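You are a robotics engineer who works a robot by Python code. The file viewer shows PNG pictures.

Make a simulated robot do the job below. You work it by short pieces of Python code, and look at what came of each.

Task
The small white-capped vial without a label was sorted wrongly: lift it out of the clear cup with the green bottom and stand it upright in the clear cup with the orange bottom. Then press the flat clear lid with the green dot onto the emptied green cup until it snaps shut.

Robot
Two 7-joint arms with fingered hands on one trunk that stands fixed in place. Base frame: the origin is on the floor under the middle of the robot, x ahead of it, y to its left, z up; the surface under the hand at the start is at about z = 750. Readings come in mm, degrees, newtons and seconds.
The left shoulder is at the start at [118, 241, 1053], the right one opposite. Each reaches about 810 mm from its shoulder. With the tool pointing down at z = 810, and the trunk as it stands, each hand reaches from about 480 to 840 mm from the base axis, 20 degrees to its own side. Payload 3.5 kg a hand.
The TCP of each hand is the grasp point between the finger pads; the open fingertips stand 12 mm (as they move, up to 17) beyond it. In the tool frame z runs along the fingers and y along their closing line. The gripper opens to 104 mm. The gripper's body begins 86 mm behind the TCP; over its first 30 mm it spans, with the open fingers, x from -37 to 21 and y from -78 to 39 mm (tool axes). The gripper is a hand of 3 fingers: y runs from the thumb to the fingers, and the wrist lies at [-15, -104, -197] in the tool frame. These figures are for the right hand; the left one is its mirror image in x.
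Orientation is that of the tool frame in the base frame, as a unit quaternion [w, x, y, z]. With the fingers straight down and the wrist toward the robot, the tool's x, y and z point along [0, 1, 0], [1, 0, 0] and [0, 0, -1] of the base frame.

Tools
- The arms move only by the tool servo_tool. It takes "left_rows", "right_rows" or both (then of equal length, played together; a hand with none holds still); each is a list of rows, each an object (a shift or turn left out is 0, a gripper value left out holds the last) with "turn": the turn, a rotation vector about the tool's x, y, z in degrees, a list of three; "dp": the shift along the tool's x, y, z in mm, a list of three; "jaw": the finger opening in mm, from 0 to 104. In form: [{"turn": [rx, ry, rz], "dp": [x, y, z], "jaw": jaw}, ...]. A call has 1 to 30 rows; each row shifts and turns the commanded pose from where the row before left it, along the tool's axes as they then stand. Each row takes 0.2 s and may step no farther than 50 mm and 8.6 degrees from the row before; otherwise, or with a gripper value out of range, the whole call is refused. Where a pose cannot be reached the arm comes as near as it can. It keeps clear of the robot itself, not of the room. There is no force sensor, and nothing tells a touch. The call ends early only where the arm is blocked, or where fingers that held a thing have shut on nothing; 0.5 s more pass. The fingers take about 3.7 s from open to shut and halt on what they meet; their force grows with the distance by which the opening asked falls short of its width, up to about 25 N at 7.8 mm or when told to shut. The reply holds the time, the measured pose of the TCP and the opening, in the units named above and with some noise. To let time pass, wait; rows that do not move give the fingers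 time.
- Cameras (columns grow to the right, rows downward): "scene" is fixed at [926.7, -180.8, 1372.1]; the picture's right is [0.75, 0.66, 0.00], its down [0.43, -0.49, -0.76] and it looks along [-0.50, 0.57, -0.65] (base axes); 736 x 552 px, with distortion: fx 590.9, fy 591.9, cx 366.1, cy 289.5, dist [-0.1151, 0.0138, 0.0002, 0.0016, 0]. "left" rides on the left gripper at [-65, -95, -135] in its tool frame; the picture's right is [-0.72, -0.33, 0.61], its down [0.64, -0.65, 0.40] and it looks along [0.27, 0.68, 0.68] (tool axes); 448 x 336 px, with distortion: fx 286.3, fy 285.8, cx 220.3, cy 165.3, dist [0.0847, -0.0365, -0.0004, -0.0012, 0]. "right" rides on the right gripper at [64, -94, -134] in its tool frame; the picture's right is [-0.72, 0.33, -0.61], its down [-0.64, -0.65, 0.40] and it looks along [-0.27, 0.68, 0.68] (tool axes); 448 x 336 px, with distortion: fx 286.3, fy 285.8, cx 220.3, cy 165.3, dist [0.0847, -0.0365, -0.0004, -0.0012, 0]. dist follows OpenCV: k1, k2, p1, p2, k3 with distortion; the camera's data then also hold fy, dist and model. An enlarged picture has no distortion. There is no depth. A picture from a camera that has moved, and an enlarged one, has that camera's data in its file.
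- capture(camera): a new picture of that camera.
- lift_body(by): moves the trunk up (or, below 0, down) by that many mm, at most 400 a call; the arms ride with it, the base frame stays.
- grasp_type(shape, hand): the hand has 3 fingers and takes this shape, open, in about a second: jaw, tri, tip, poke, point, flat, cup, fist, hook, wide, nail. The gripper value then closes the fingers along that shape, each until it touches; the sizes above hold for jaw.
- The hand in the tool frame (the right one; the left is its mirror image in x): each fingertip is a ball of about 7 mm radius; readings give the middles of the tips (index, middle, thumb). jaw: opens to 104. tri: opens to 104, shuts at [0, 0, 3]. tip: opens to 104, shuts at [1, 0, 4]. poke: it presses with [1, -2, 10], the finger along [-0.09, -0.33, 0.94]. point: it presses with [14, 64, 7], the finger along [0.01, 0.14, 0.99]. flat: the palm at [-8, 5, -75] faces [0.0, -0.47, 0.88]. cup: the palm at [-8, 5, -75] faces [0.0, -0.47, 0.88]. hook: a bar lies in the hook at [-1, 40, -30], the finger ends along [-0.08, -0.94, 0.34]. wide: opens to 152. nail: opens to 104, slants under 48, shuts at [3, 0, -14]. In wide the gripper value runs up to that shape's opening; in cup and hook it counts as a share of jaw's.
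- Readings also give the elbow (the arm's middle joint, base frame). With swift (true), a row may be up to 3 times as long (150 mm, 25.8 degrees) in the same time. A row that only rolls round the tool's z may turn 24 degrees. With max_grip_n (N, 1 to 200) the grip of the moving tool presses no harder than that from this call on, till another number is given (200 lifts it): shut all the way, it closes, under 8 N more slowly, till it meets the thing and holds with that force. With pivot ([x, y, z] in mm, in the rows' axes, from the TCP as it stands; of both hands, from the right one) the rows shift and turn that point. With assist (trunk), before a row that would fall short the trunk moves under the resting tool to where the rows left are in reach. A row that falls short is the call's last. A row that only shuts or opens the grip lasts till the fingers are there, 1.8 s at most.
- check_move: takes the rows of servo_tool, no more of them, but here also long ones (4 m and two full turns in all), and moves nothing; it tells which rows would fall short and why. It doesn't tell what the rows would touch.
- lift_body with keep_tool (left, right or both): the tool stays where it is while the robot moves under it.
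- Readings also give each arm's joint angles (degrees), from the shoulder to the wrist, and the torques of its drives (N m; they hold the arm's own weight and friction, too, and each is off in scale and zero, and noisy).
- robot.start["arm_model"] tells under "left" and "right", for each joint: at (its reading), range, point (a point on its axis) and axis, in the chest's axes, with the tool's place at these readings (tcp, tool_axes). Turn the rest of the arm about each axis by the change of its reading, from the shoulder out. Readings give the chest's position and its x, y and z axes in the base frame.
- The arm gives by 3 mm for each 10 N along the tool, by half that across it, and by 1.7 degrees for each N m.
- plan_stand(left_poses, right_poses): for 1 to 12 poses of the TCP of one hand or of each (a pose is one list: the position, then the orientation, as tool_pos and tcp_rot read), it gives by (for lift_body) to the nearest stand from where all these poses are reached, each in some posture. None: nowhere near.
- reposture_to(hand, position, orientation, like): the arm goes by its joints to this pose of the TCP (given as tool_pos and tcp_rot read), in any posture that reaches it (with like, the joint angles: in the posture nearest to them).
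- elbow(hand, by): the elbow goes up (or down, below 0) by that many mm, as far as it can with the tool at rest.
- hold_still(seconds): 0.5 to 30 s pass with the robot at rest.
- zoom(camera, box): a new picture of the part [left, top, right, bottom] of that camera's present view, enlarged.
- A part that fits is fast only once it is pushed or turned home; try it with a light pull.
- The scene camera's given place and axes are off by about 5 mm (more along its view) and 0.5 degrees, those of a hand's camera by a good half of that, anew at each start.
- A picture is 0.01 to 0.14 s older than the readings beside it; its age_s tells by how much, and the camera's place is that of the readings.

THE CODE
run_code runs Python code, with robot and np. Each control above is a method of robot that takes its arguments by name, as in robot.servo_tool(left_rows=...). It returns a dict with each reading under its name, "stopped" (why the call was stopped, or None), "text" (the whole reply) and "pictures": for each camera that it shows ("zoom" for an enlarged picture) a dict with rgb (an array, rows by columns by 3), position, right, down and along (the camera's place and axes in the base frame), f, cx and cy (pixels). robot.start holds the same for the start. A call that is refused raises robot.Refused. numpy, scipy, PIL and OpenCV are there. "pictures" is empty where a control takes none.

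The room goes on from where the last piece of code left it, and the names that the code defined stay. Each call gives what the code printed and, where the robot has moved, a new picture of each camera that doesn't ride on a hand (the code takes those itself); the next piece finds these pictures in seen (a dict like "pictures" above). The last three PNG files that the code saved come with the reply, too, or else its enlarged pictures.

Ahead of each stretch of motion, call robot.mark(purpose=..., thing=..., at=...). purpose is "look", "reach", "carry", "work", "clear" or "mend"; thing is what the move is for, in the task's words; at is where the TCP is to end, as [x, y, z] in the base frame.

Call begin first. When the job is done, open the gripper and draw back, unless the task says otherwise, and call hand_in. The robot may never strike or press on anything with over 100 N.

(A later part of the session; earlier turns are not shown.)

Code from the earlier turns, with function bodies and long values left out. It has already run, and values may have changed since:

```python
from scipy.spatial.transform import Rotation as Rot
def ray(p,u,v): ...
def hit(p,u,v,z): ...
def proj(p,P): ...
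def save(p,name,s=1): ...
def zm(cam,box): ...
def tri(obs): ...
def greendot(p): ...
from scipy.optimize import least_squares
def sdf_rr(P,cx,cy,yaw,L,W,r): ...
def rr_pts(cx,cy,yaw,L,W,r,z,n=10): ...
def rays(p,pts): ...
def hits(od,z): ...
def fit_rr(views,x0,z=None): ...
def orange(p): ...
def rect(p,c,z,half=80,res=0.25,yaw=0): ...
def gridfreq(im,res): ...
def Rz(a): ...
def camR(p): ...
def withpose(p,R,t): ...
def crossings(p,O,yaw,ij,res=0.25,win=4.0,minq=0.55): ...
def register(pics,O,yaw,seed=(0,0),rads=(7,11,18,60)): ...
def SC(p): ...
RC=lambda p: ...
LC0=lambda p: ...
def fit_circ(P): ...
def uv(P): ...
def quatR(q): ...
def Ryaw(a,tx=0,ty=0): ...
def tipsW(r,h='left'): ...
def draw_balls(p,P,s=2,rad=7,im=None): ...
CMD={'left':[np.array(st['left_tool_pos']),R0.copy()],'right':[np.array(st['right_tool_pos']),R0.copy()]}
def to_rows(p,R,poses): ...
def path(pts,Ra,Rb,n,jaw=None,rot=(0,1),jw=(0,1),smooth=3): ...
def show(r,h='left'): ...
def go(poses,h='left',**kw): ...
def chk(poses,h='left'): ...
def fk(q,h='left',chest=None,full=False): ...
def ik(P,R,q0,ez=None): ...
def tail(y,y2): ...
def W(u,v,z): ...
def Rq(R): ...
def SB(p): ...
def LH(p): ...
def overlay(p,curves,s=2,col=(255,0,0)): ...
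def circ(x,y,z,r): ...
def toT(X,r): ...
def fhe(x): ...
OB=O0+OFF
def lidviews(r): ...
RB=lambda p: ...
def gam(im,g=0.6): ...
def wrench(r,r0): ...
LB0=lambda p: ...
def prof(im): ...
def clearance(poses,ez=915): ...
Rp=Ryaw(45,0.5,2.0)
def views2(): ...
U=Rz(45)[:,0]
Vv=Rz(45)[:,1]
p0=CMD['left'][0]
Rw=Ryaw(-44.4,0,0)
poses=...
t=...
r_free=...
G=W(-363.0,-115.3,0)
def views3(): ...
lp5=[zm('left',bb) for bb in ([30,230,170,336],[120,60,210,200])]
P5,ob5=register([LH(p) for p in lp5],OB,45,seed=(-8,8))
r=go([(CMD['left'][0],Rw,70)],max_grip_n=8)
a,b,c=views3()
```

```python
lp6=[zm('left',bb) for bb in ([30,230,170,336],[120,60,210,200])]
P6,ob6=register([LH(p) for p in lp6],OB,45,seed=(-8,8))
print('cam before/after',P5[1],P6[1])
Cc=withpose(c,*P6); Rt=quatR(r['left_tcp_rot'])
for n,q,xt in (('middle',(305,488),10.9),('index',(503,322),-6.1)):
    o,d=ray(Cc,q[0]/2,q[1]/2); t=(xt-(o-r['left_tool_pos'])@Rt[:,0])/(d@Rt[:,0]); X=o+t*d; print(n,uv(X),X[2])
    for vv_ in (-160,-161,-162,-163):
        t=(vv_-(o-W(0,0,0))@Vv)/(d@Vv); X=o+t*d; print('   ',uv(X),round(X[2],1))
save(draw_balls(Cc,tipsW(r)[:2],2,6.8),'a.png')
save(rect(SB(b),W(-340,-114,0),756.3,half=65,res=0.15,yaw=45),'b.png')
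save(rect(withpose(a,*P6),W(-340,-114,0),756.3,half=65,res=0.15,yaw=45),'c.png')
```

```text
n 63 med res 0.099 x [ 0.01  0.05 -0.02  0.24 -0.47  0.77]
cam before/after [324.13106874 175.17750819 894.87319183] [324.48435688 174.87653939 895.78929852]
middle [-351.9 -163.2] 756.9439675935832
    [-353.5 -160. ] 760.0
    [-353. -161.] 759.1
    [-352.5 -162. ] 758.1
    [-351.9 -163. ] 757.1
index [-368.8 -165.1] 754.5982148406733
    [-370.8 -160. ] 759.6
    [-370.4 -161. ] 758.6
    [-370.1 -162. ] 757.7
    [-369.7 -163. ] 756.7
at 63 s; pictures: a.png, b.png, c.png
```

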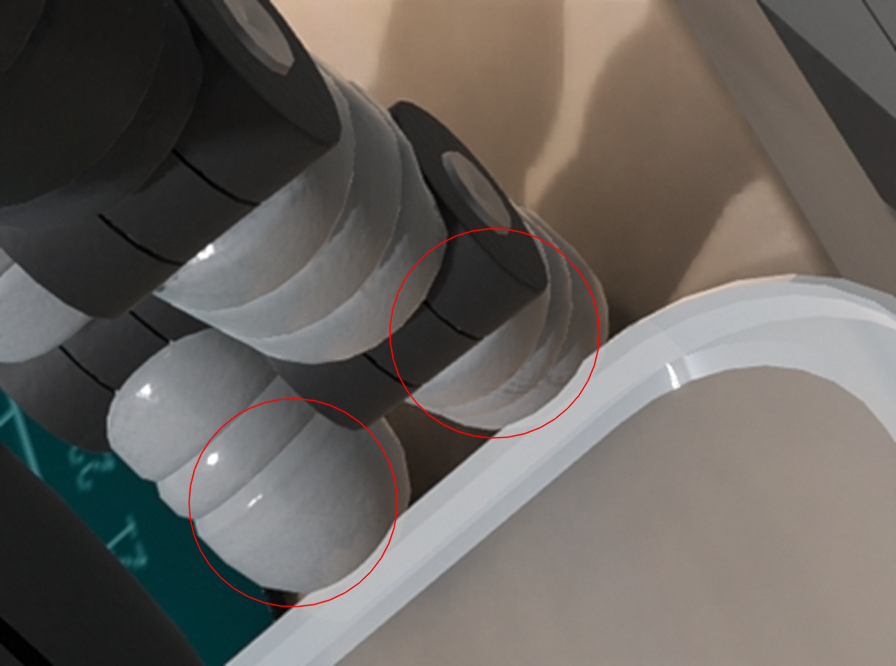

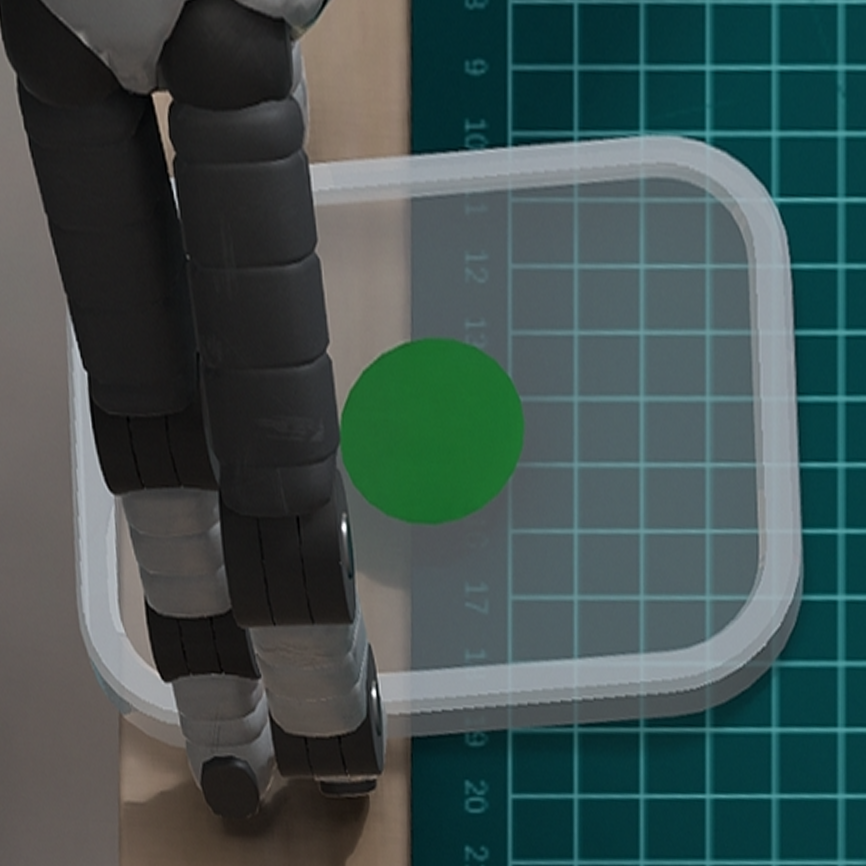

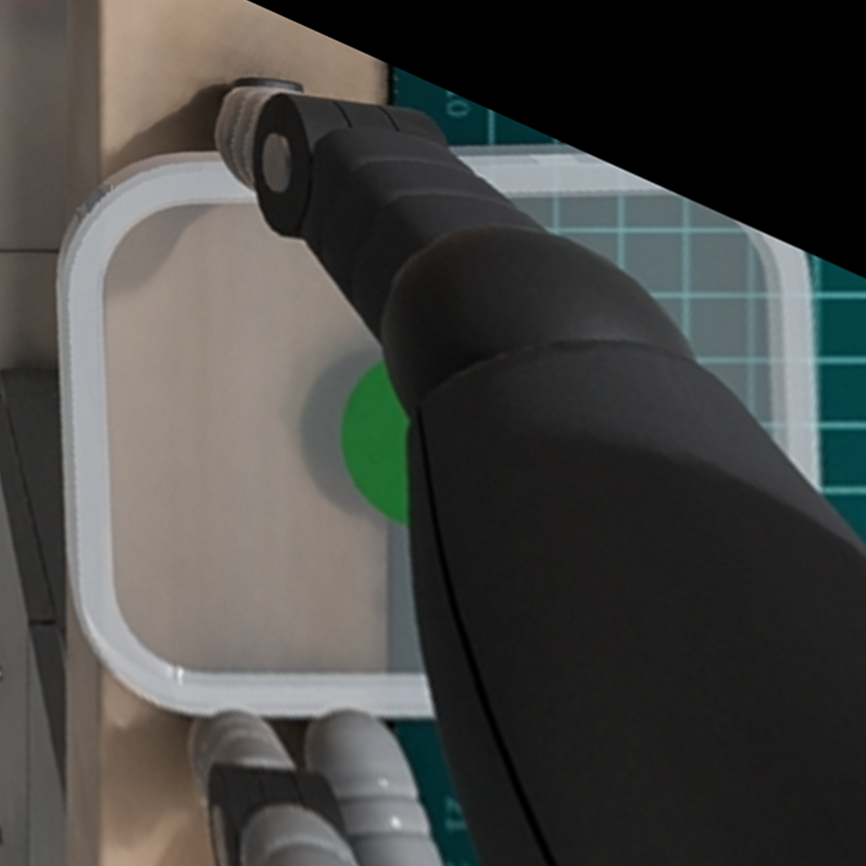

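```python
p0=CMD['left'][0]; a_ref=a
robot.mark(purpose='carry',thing='flat clear lid with the green dot',at=[float(x) for x in W(-24,0,800)])
r=go(path([p0,p0+[0,0,8],p0+10*U+[0,0,14],p0+45*U+3*Vv+[0,0,28]],Rw,Rw,7))
a=zm('left',[160,110,360,336]); save(a,'a.png',2.5)
b=zm('scene',[230,295,370,400]); save(b,'b.png',1.8)
c=zm('left',[175,135,255,195]); save(c,'c.png',2)
```

```text
time: 63.9
left_tool_pos: [447.6, 169.6, 781.4]
left_tcp_rot: [0.002, 0.923, 0.386, 0.001]
left_width: 73.8
left_shape: wide
left_fingertips: [[-5.6, 44.2, 5.2], [11.8, 42.0, 4.8], [0.2, -42.9, 2.9]]
left_joint angles: [119.1, 61.9, -122.9, 135.1, 52.3, -40.1, 44.6]
left_joint torques: [8.55, -1.17, 5.07, 0.69, -0.37, 0.42, 0.09]
left_elbow: [282.6, 497.0, 1077.1]
right_tool_pos: [494.3, 76.6, 1012.8]
right_tcp_rot: [0.0, 0.707, 0.707, -0.001]
right_width: 103.8
right_shape: jaw
right_fingertips: [[6.1, 58.7, 3.1], [-10.8, 58.1, 4.8], [0.4, -58.4, 2.2]]
right_joint angles: [130.8, 0.8, -84.7, 94.5, -101.8, 95.9, -87.5]
right_joint torques: [12.51, 3.15, 6.67, -2.24, -0.63, 0.09, 0.05]
right_elbow: [392.0, -215.4, 1182.7]
left joints allow a turn about the tool's z of: [10.0, -110.0]
trunk travel left (down, up): [-152.0, 602.0]
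chest position: [99.2, -0.5, 1058.7]
chest axes: [[0.9613, 0.0, -0.2755], [0.0, 1.0, 0.0001], [0.2755, -0.0001, 0.9613]]
stopped in row 4 (left hand): the held thing left the tool; the commanded pose is now the measured one
t 63.9 stopped stopped in row 4 (left hand): the held thing left the tool; the commanded pose is now the measured one pos [447.6, 169.6, 781.4] err [0. 0. 0.] roterr [0. 0. 0.] w 73.8
  tips [[-5.6, 44.2, 5.2], [11.8, 42.0, 4.8], [0.2, -42.9, 2.9]] elbow [282.6, 497.0, 1077.1] chest [99.2, -0.5, 1058.7]
  q [119.1, 61.9, -122.9, 135.1, 52.3, -40.1, 44.6] tau [8.55, -1.17, 5.07, 0.69, -0.37, 0.42, 0.09]
at 64 s; pictures: scene, a.png, b.png, c.png
```

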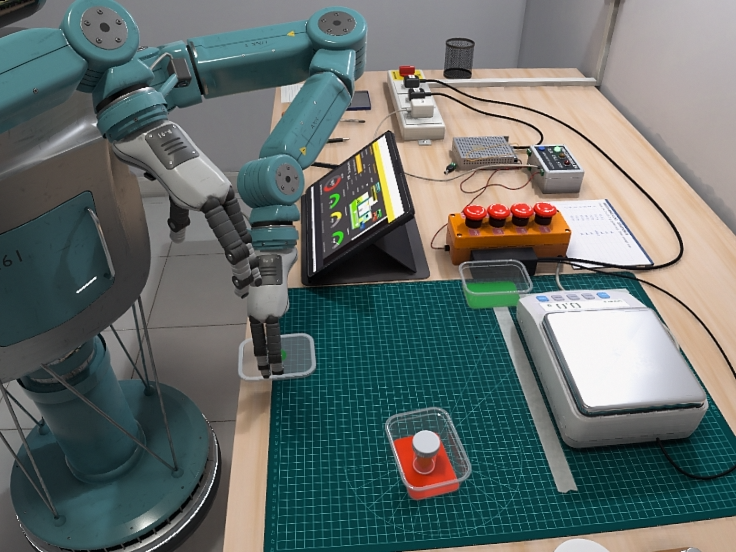

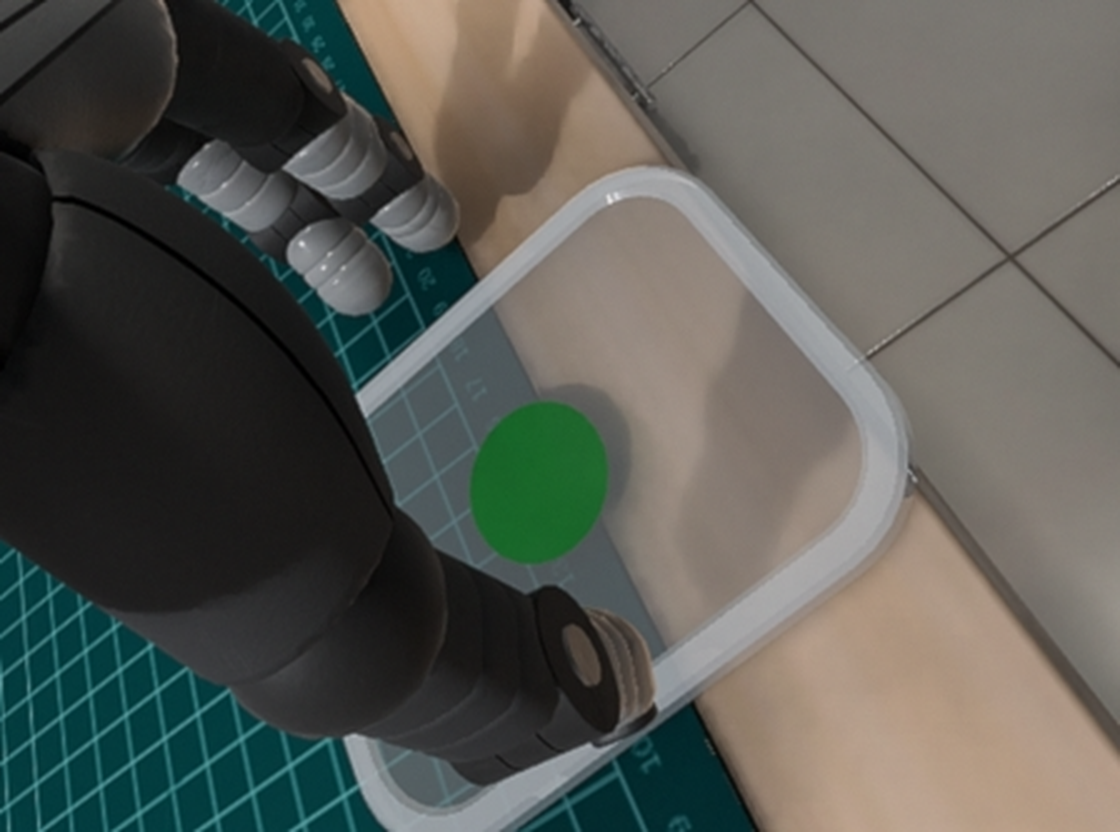

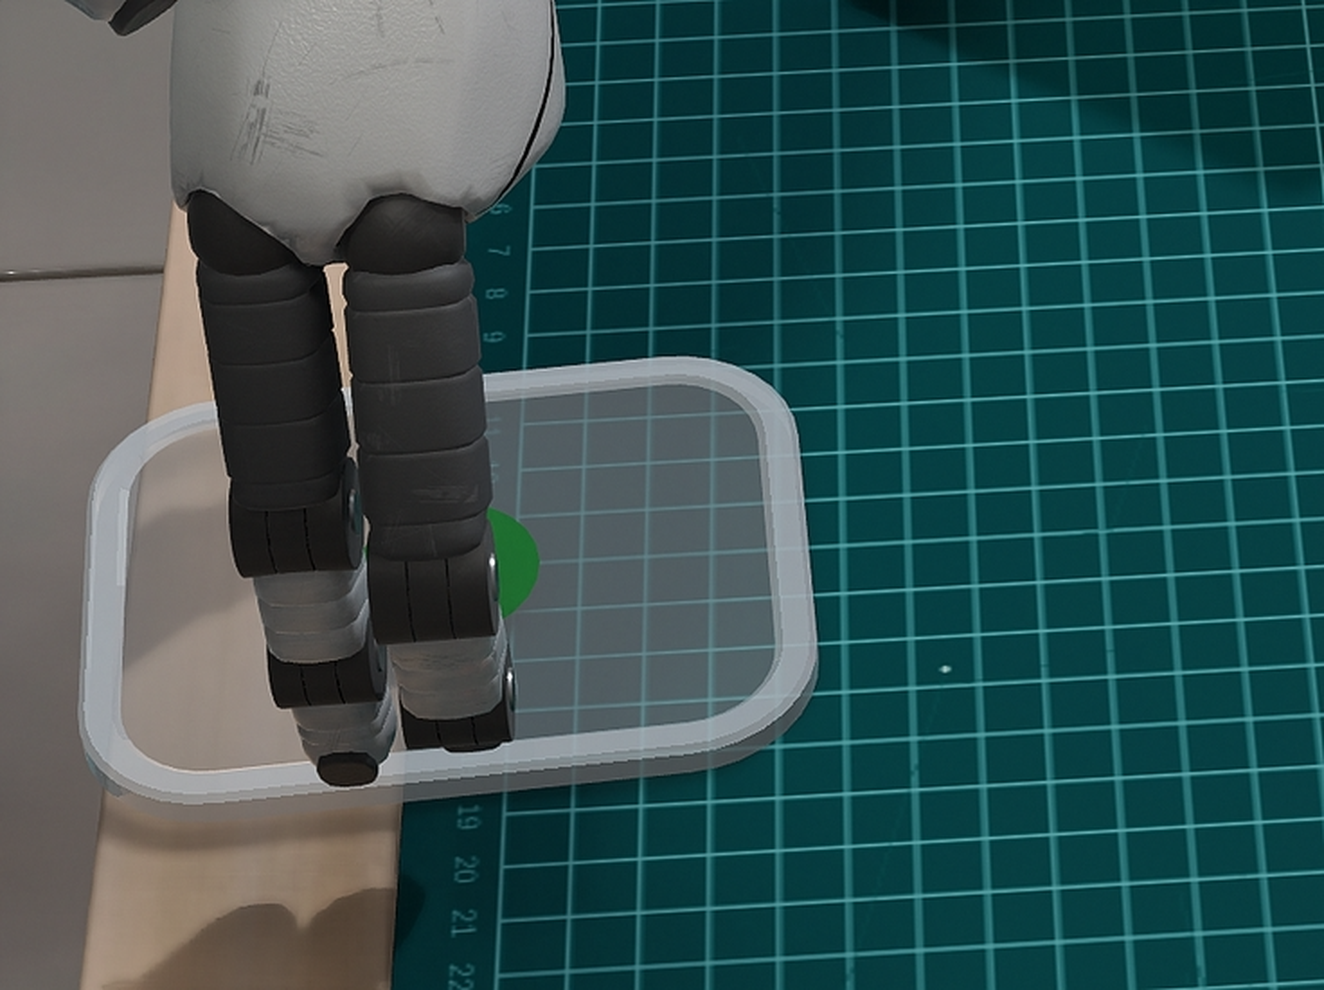

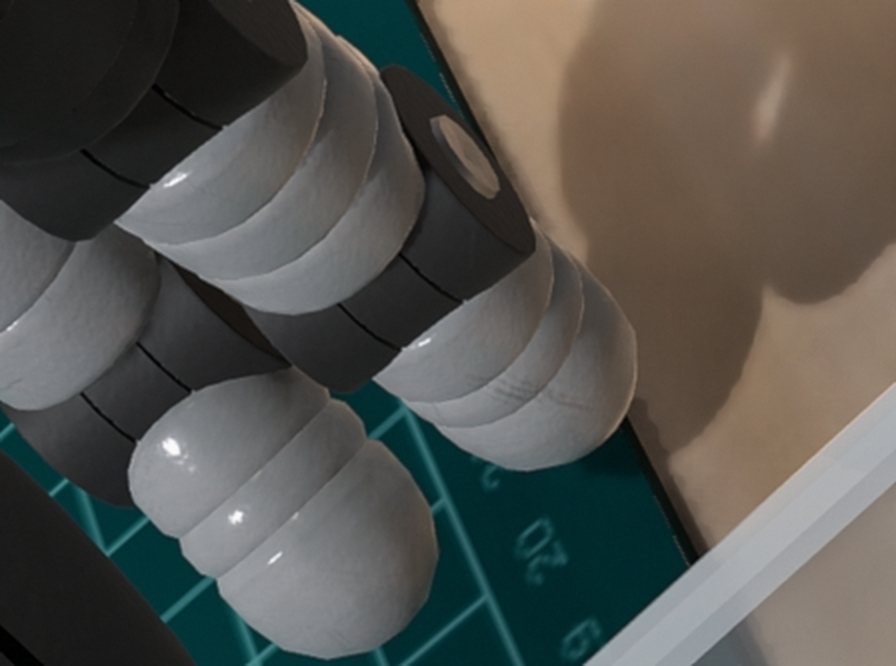

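```python
lp7=[zm('left',bb) for bb in ([30,230,170,336],[120,60,230,200])]
P7,ob7=register([LH(p) for p in lp7],OB,45,seed=(-8,8))
a=zm('left',[160,110,360,336]); A7=withpose(a,*P7)
print('dot',uv(hit(A7,*greendot(a)[0],756.4)))
save(np.hstack([rect(A7,W(-340,-110,0),756.3,half=65,res=0.2,yaw=45),rect(SB(b),W(-340,-110,0),756.3,half=65,res=0.2,yaw=45)]),'a.png')
e=zm('left',[260,100,340,160]); save(e,'b.png',2)
i1=rect(withpose(e,*P7),W(-385,-200,0),750.3,half=20,res=0.08,yaw=45); sE=zm('scene',[205,370,265,415]); i2=rect(SB(sE),W(-385,-180,0),750.3,half=20,res=0.08,yaw=45)
save(np.hstack([i1,i2]),'c.png')
```

```text
n 103 med res 0.075 x [-0.02  0.02  0.01  0.83 -0.56  0.24]
dot [-338.8 -109.2]
at 64 s; pictures: a.png, b.png, c.png
```

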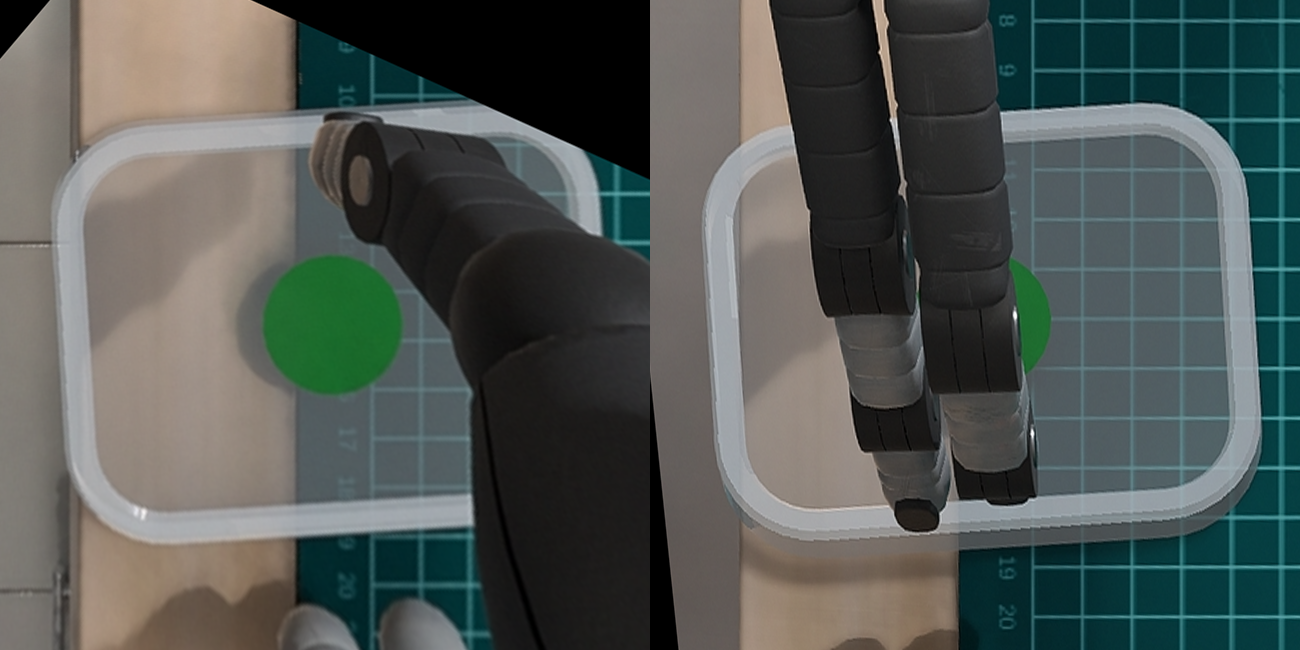

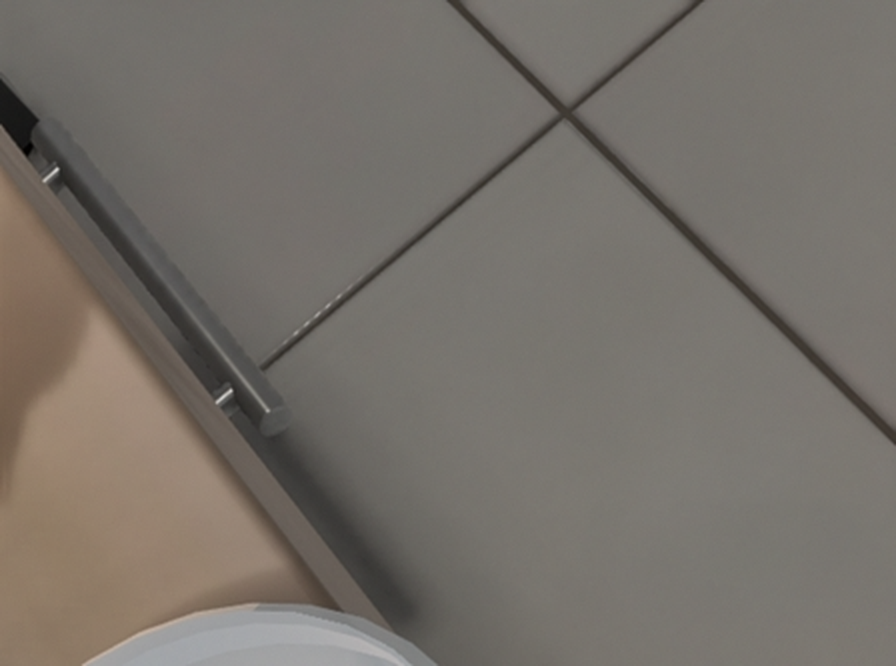

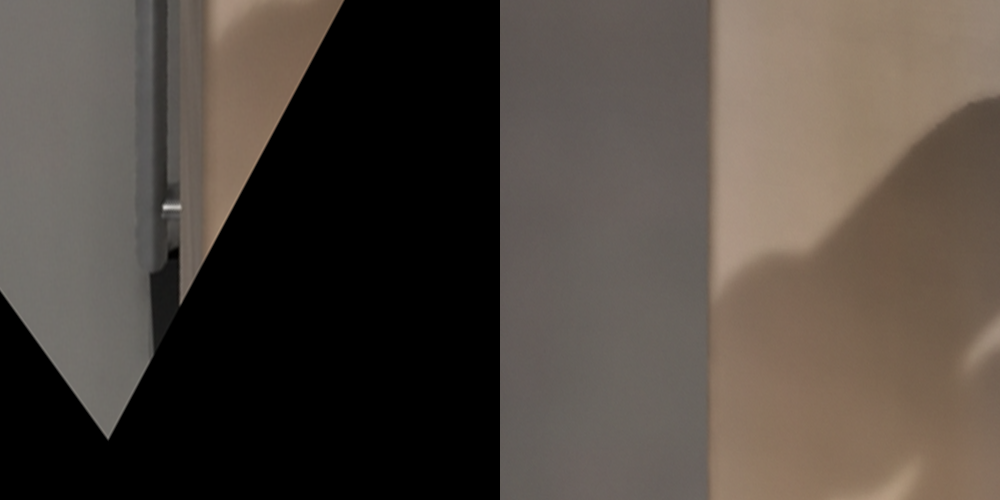

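```python
p0=CMD['left'][0]
B0=W(-266,-107.5,764.8); B1=W(-303,-113,764.8)
poses=path([p0,W(-275,-108,781),B0+[0,0,12],B0],CMD['left'][1],Rw,10)
poses=[(p,R,31) for p,R,_ in poses]
Rf=Ryaw(-50,0,-5)
t=robot.check_move(left_rows=to_rows(*CMD['left'],poses+[(B1,Rw),(W(-311,-114,765),Rw),(W(-311,-114,778),Rw),(W(-408,-103,775),Rf),(W(-408,-103,754),Rf),(W(-408,-103,765),Rf),(W(-340,-103,790),Rf),(W(-150,-110,850),Ryaw(-45,0,-5)),(W(-30,0,797),Ryaw(-45,0,-5))]))['text']; print(t)
if t.startswith('every row'):
    robot.mark(purpose='mend',thing='flat clear lid with the green dot',at=[float(x) for x in W(-311,-114,765)])
    r=go(poses,max_grip_n=200)
    a=zm('left',[160,110,400,336]); save(a,'a.png',2.5)
    b=zm('scene',[215,305,365,410]); save(b,'b.png',1.8)
    print(uv(tipsW(r)),tipsW(r)[:,2])
```

```text
every row is in reach
left fingertips at the last pose, as now bent (base frame): [[615.0, 432.0, 792.0], [626.0, 446.0, 791.0], [558.0, 498.0, 793.0]]
t 66.3 stopped None pos [498.5, 225.9, 764.7] err [ 0.6  0.  -0.1] roterr [-0.26  0.02  0.21] w 29.7
  tips [[-6.8, 22.0, 4.4], [10.9, 22.2, 4.1], [0.2, -24.5, 2.9]] elbow [263.9, 504.1, 1064.4] chest [99.2, -0.8, 1057.5]
  q [117.4, 65.6, -123.0, 120.9, 70.0, -32.2, 19.0] tau [9.52, -1.96, 5.04, 0.07, -0.04, 0.5, -0.02]
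[[-272.2 -130. ]
 [-254.5 -130. ]
 [-265.6  -83.4]] [760.39610902 760.70233843 761.69082293]
at 66 s; pictures: scene, a.png, b.png
```

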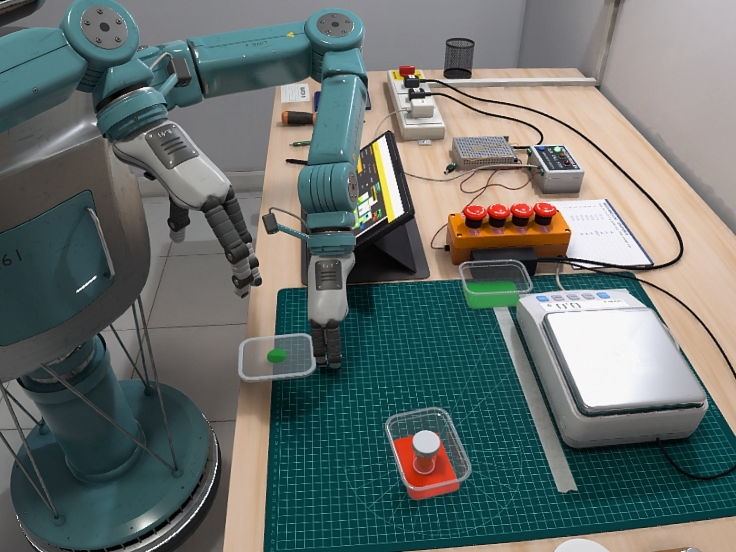

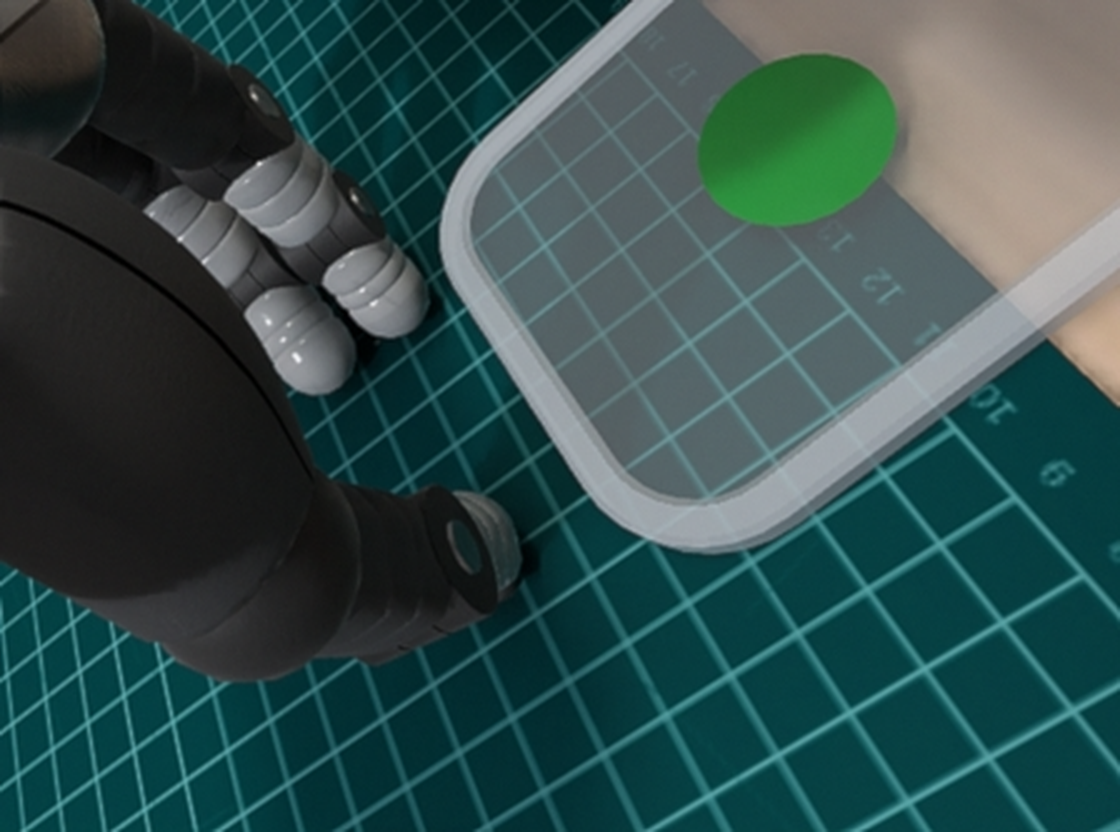

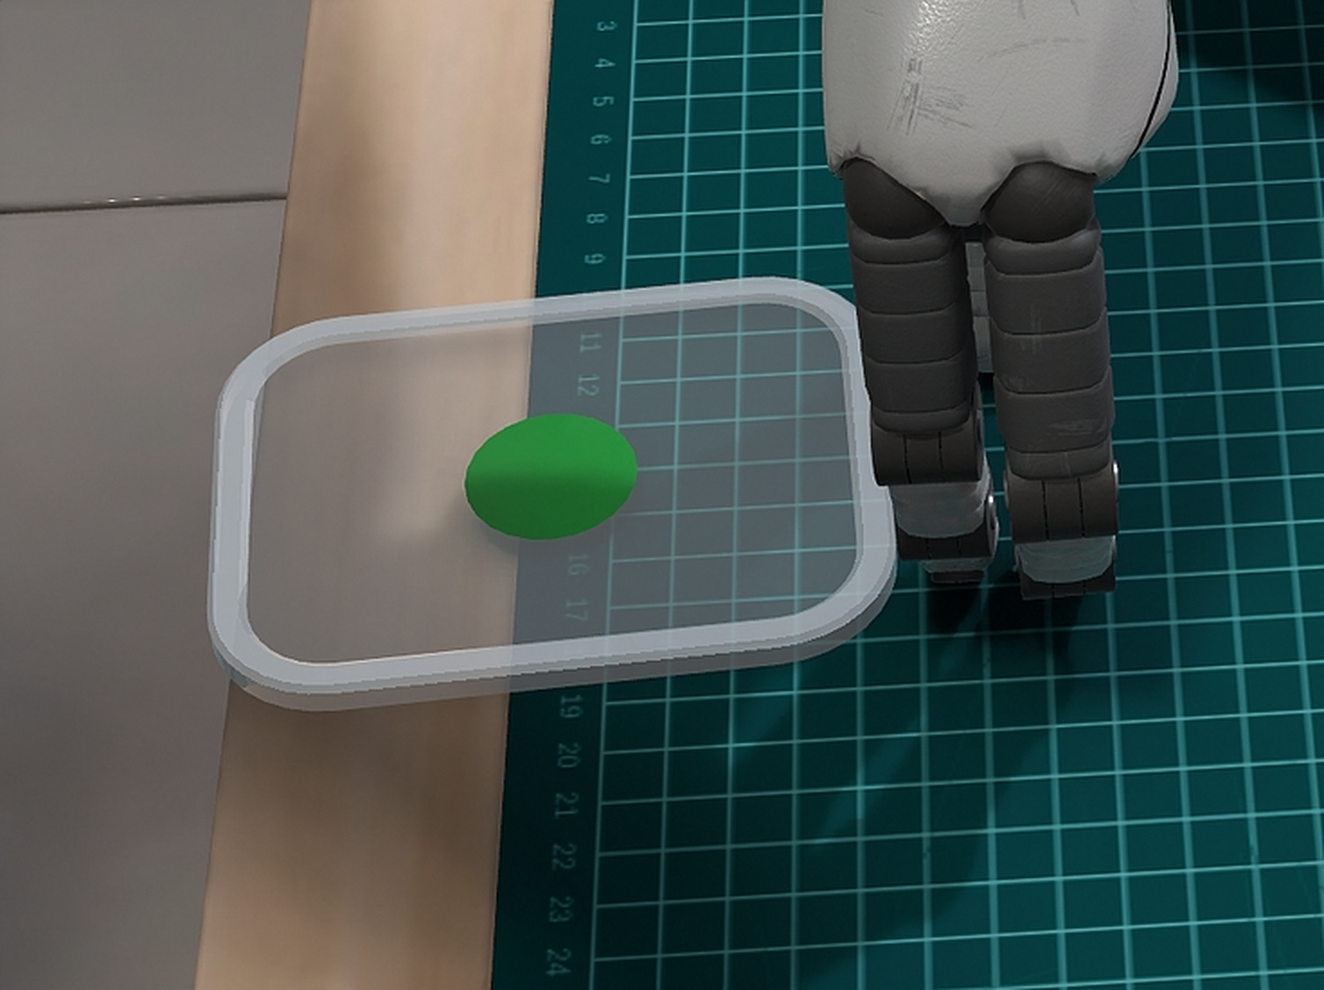

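```python
lp8=[zm('left',bb) for bb in ([30,230,190,336],[180,20,330,140],[290,230,448,336],[190,260,330,336])]
P8,ob8=register([LH(p) for p in lp8],OB,45,seed=(-8,8))
A8=withpose(a,*P8); B8=SB(b)
def fit_dot(views,x0):
    ods=[rays(p,greendot(p)[1][::4]) for p in views]
    def f(x): return np.concatenate([np.linalg.norm(hits(od,x[2])[:,:2]-x[:2],axis=1)-x[3] for od in ods])
    s_=least_squares(f,[*x0,14],loss='cauchy',f_scale=0.2); return s_.x,np.median(np.abs(s_.fun))
X,e=fit_dot([A8,B8],W(-339,-109,756.4)); print(uv(X[:3]),X[2:],e)
ez=withpose(zm('left',[275,195,350,270]),*P8)
save(overlay(ez,[rr_pts(X[0],X[1],48.3,108.7,82.7,19,z) for z in (752.6,756.4)],3),'c.png')
r=go(path([CMD['left'][0],B1],Rw,Rw,8))
a=zm('left',[160,60,448,336]); save(a,'a.png',2.5)
b=zm('scene',[195,305,345,410]); save(rect(SB(b),W(-365,-110,0),755,half=70,res=0.15,yaw=45),'b.png')
print(uv(tipsW(r)),tipsW(r)[:,2]); print('dot',uv(hit(SB(b),*greendot(b)[0],755.3)))
```

```text
n 204 med res 0.068 x [-0.1   0.05  0.1   0.94  0.03  0.86]
[-338.7 -109.6] [756.81236058  13.69878138] 0.08525557098695558
t 68.2 stopped None pos [475.3, 194.9, 764.9] err [-0.3 -0.9  0.1] roterr [-0.15  0.06  0.21] w 29.7
  tips [[-6.8, 22.0, 4.4], [10.9, 22.2, 4.1], [0.2, -24.5, 2.9]] elbow [273.7, 502.0, 1063.8] chest [99.2, -0.8, 1057.5]
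  q [114.3, 64.1, -120.0, 127.2, 58.8, -36.1, 32.3] tau [8.71, -1.52, 4.99, 0.5, -0.21, 0.52, 0.07]
[[-310.6 -135.5]
 [-292.9 -135.6]
 [-303.9  -88.9]] [760.55026381 760.86977792 761.93614459]
dot [-367.9 -102.2]
at 68 s; pictures: scene, c.png, a.png, b.png
```

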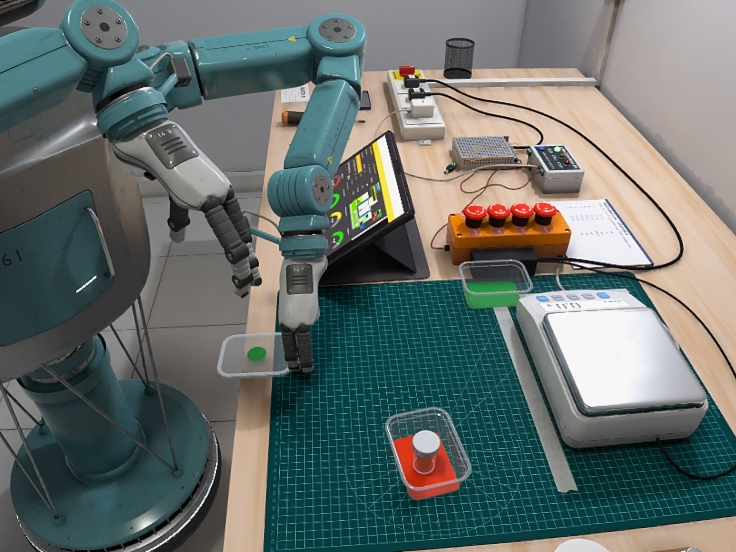

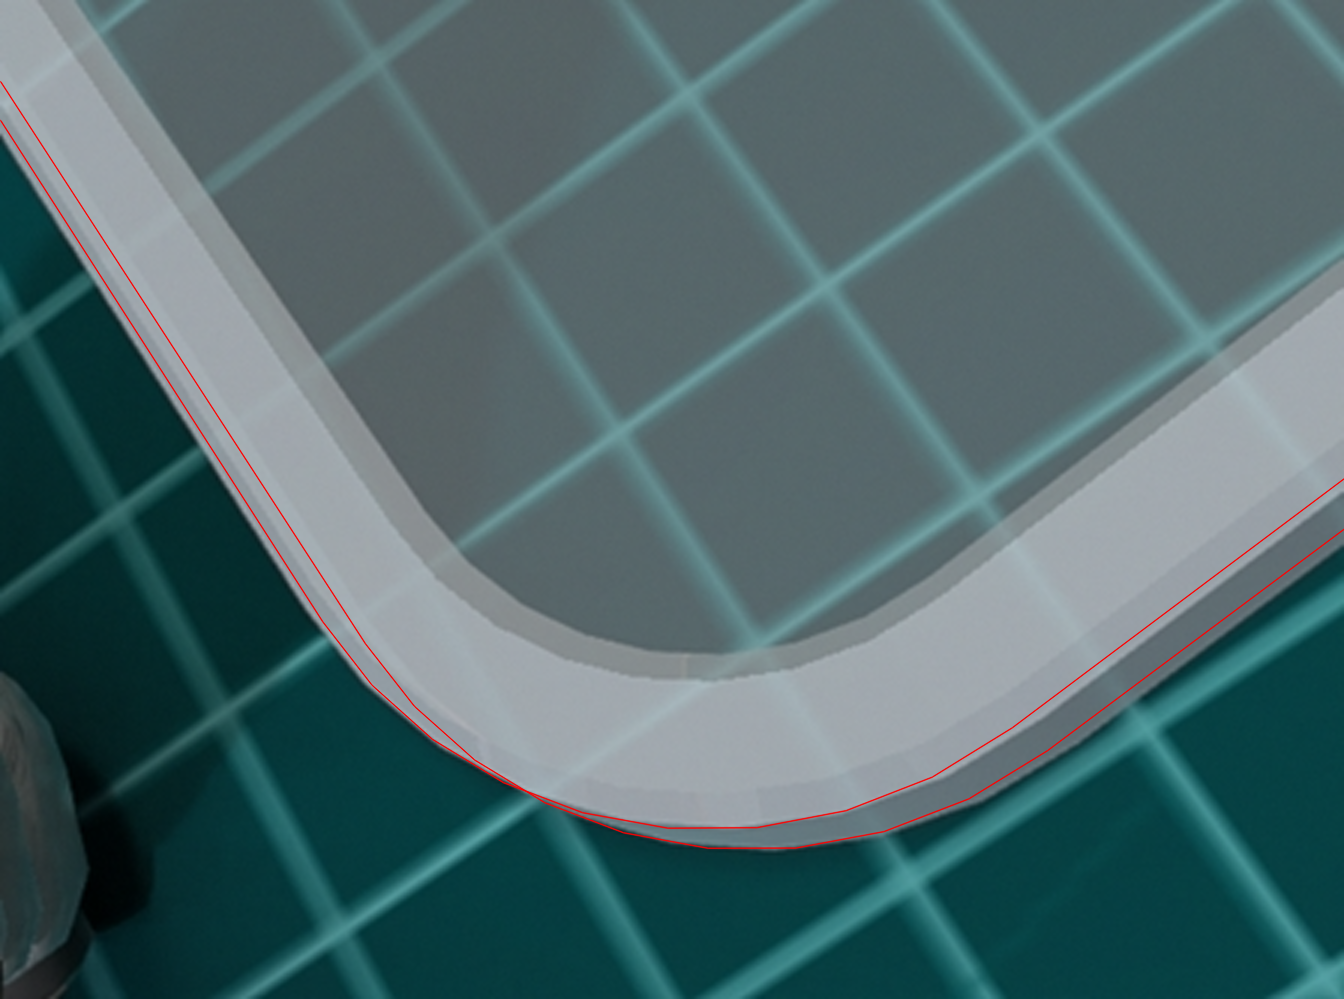

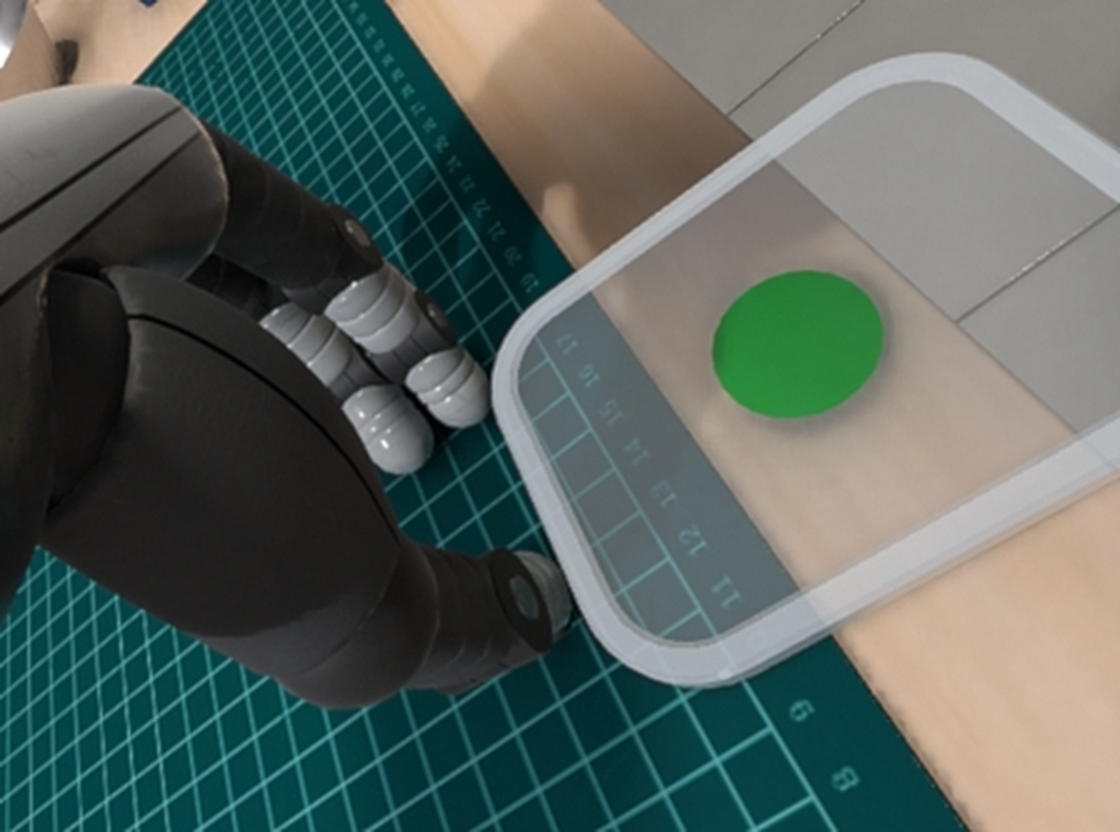

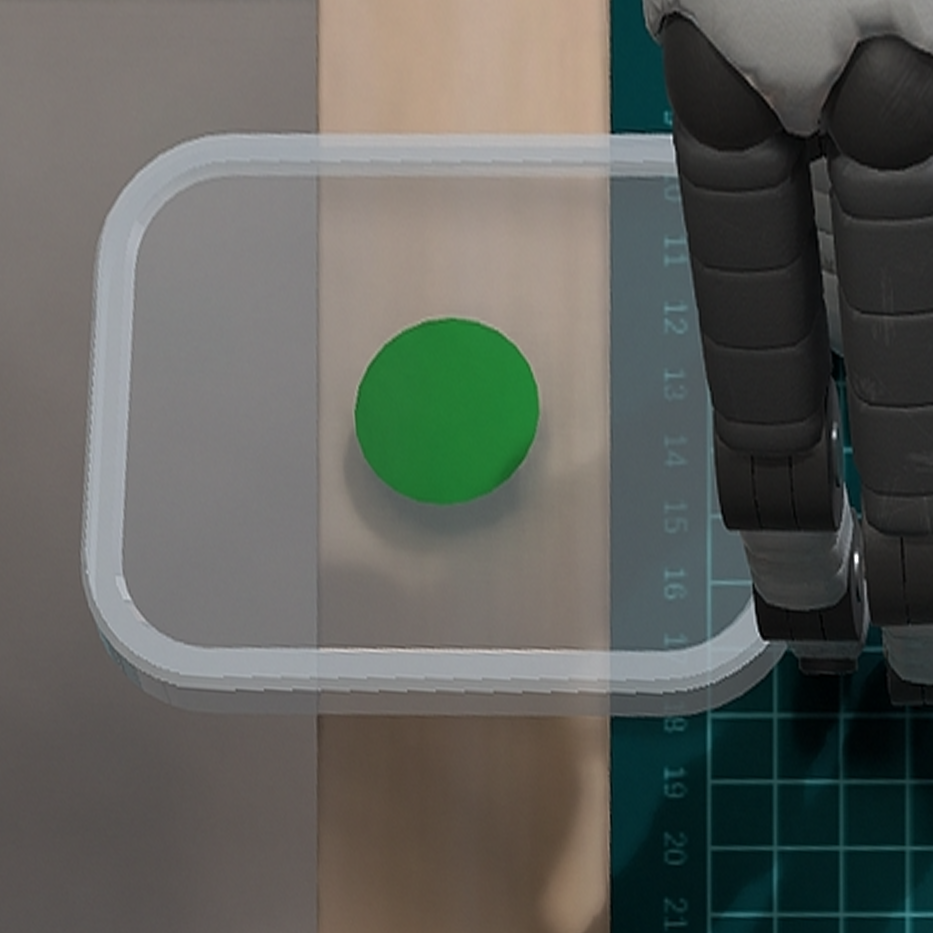

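```python
p0=CMD['left'][0]; Rw2=Ryaw(-48.4)
r=go(path([p0,p0-7*U-2*Vv],Rw,Rw2,4))
lp9=[zm('left',bb) for bb in ([30,230,190,336],[150,40,290,150],[290,250,420,336],[190,260,330,336])]
P9,ob9=register([LH(p) for p in lp9],OB,45,seed=(-8,8))
a=zm('left',[260,50,448,260]); A9=withpose(a,*P9); save(a,'a.png',2.5)
b=zm('scene',[195,305,345,410]); B9=SB(b); save(rect(B9,W(-365,-110,0),755,half=70,res=0.15,yaw=45),'b.png')
X,e=fit_dot([A9,B9],W(-374,-100,755.4)); print(uv(X[:3]),X[2:],e)
def lid_curves(C,R):
    return [C+rr_pts(0,0,0,L,Wd,rr,z)@R.T for L,Wd,rr,z in ((109.2,83.2,19.5,0),(109.2,83.2,19.5,3.8),(96.6,70.6,13.2,4.1))]
Rlid=Rz(45-6.8); Rlid=Rot.from_rotvec(-2.9*Vv,degrees=True).as_matrix()@Rlid
Clid=X[:3]-4.2*Rlid[:,2]
save(overlay(A9,lid_curves(Clid,Rlid),3),'a.png'); save(overlay(B9,lid_curves(Clid,Rlid),2.5)[250:1100,50:1200],'c.png')
```

```text
t 69.5 stopped None pos [472.3, 189.3, 763.5] err [ 0.2 -0.2 -1.3] roterr [-0.4   0.09 -0.13] w 29.9
  tips [[-6.8, 22.0, 4.4], [10.9, 22.2, 4.1], [0.2, -24.5, 2.9]] elbow [278.7, 499.0, 1066.7] chest [99.9, -0.3, 1056.6]
  q [117.6, 62.8, -123.5, 127.1, 62.0, -33.6, 28.2] tau [9.28, -1.62, 4.95, 0.41, -0.13, 0.62, 0.04]
n 128 med res 0.073 x [-0.02  0.11  0.    0.8  -0.77  0.44]
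[-373.2 -100.8] [755.4650332   13.64746999] 0.15198529898856528
at 69 s; pictures: scene, b.png, a.png, c.png
```

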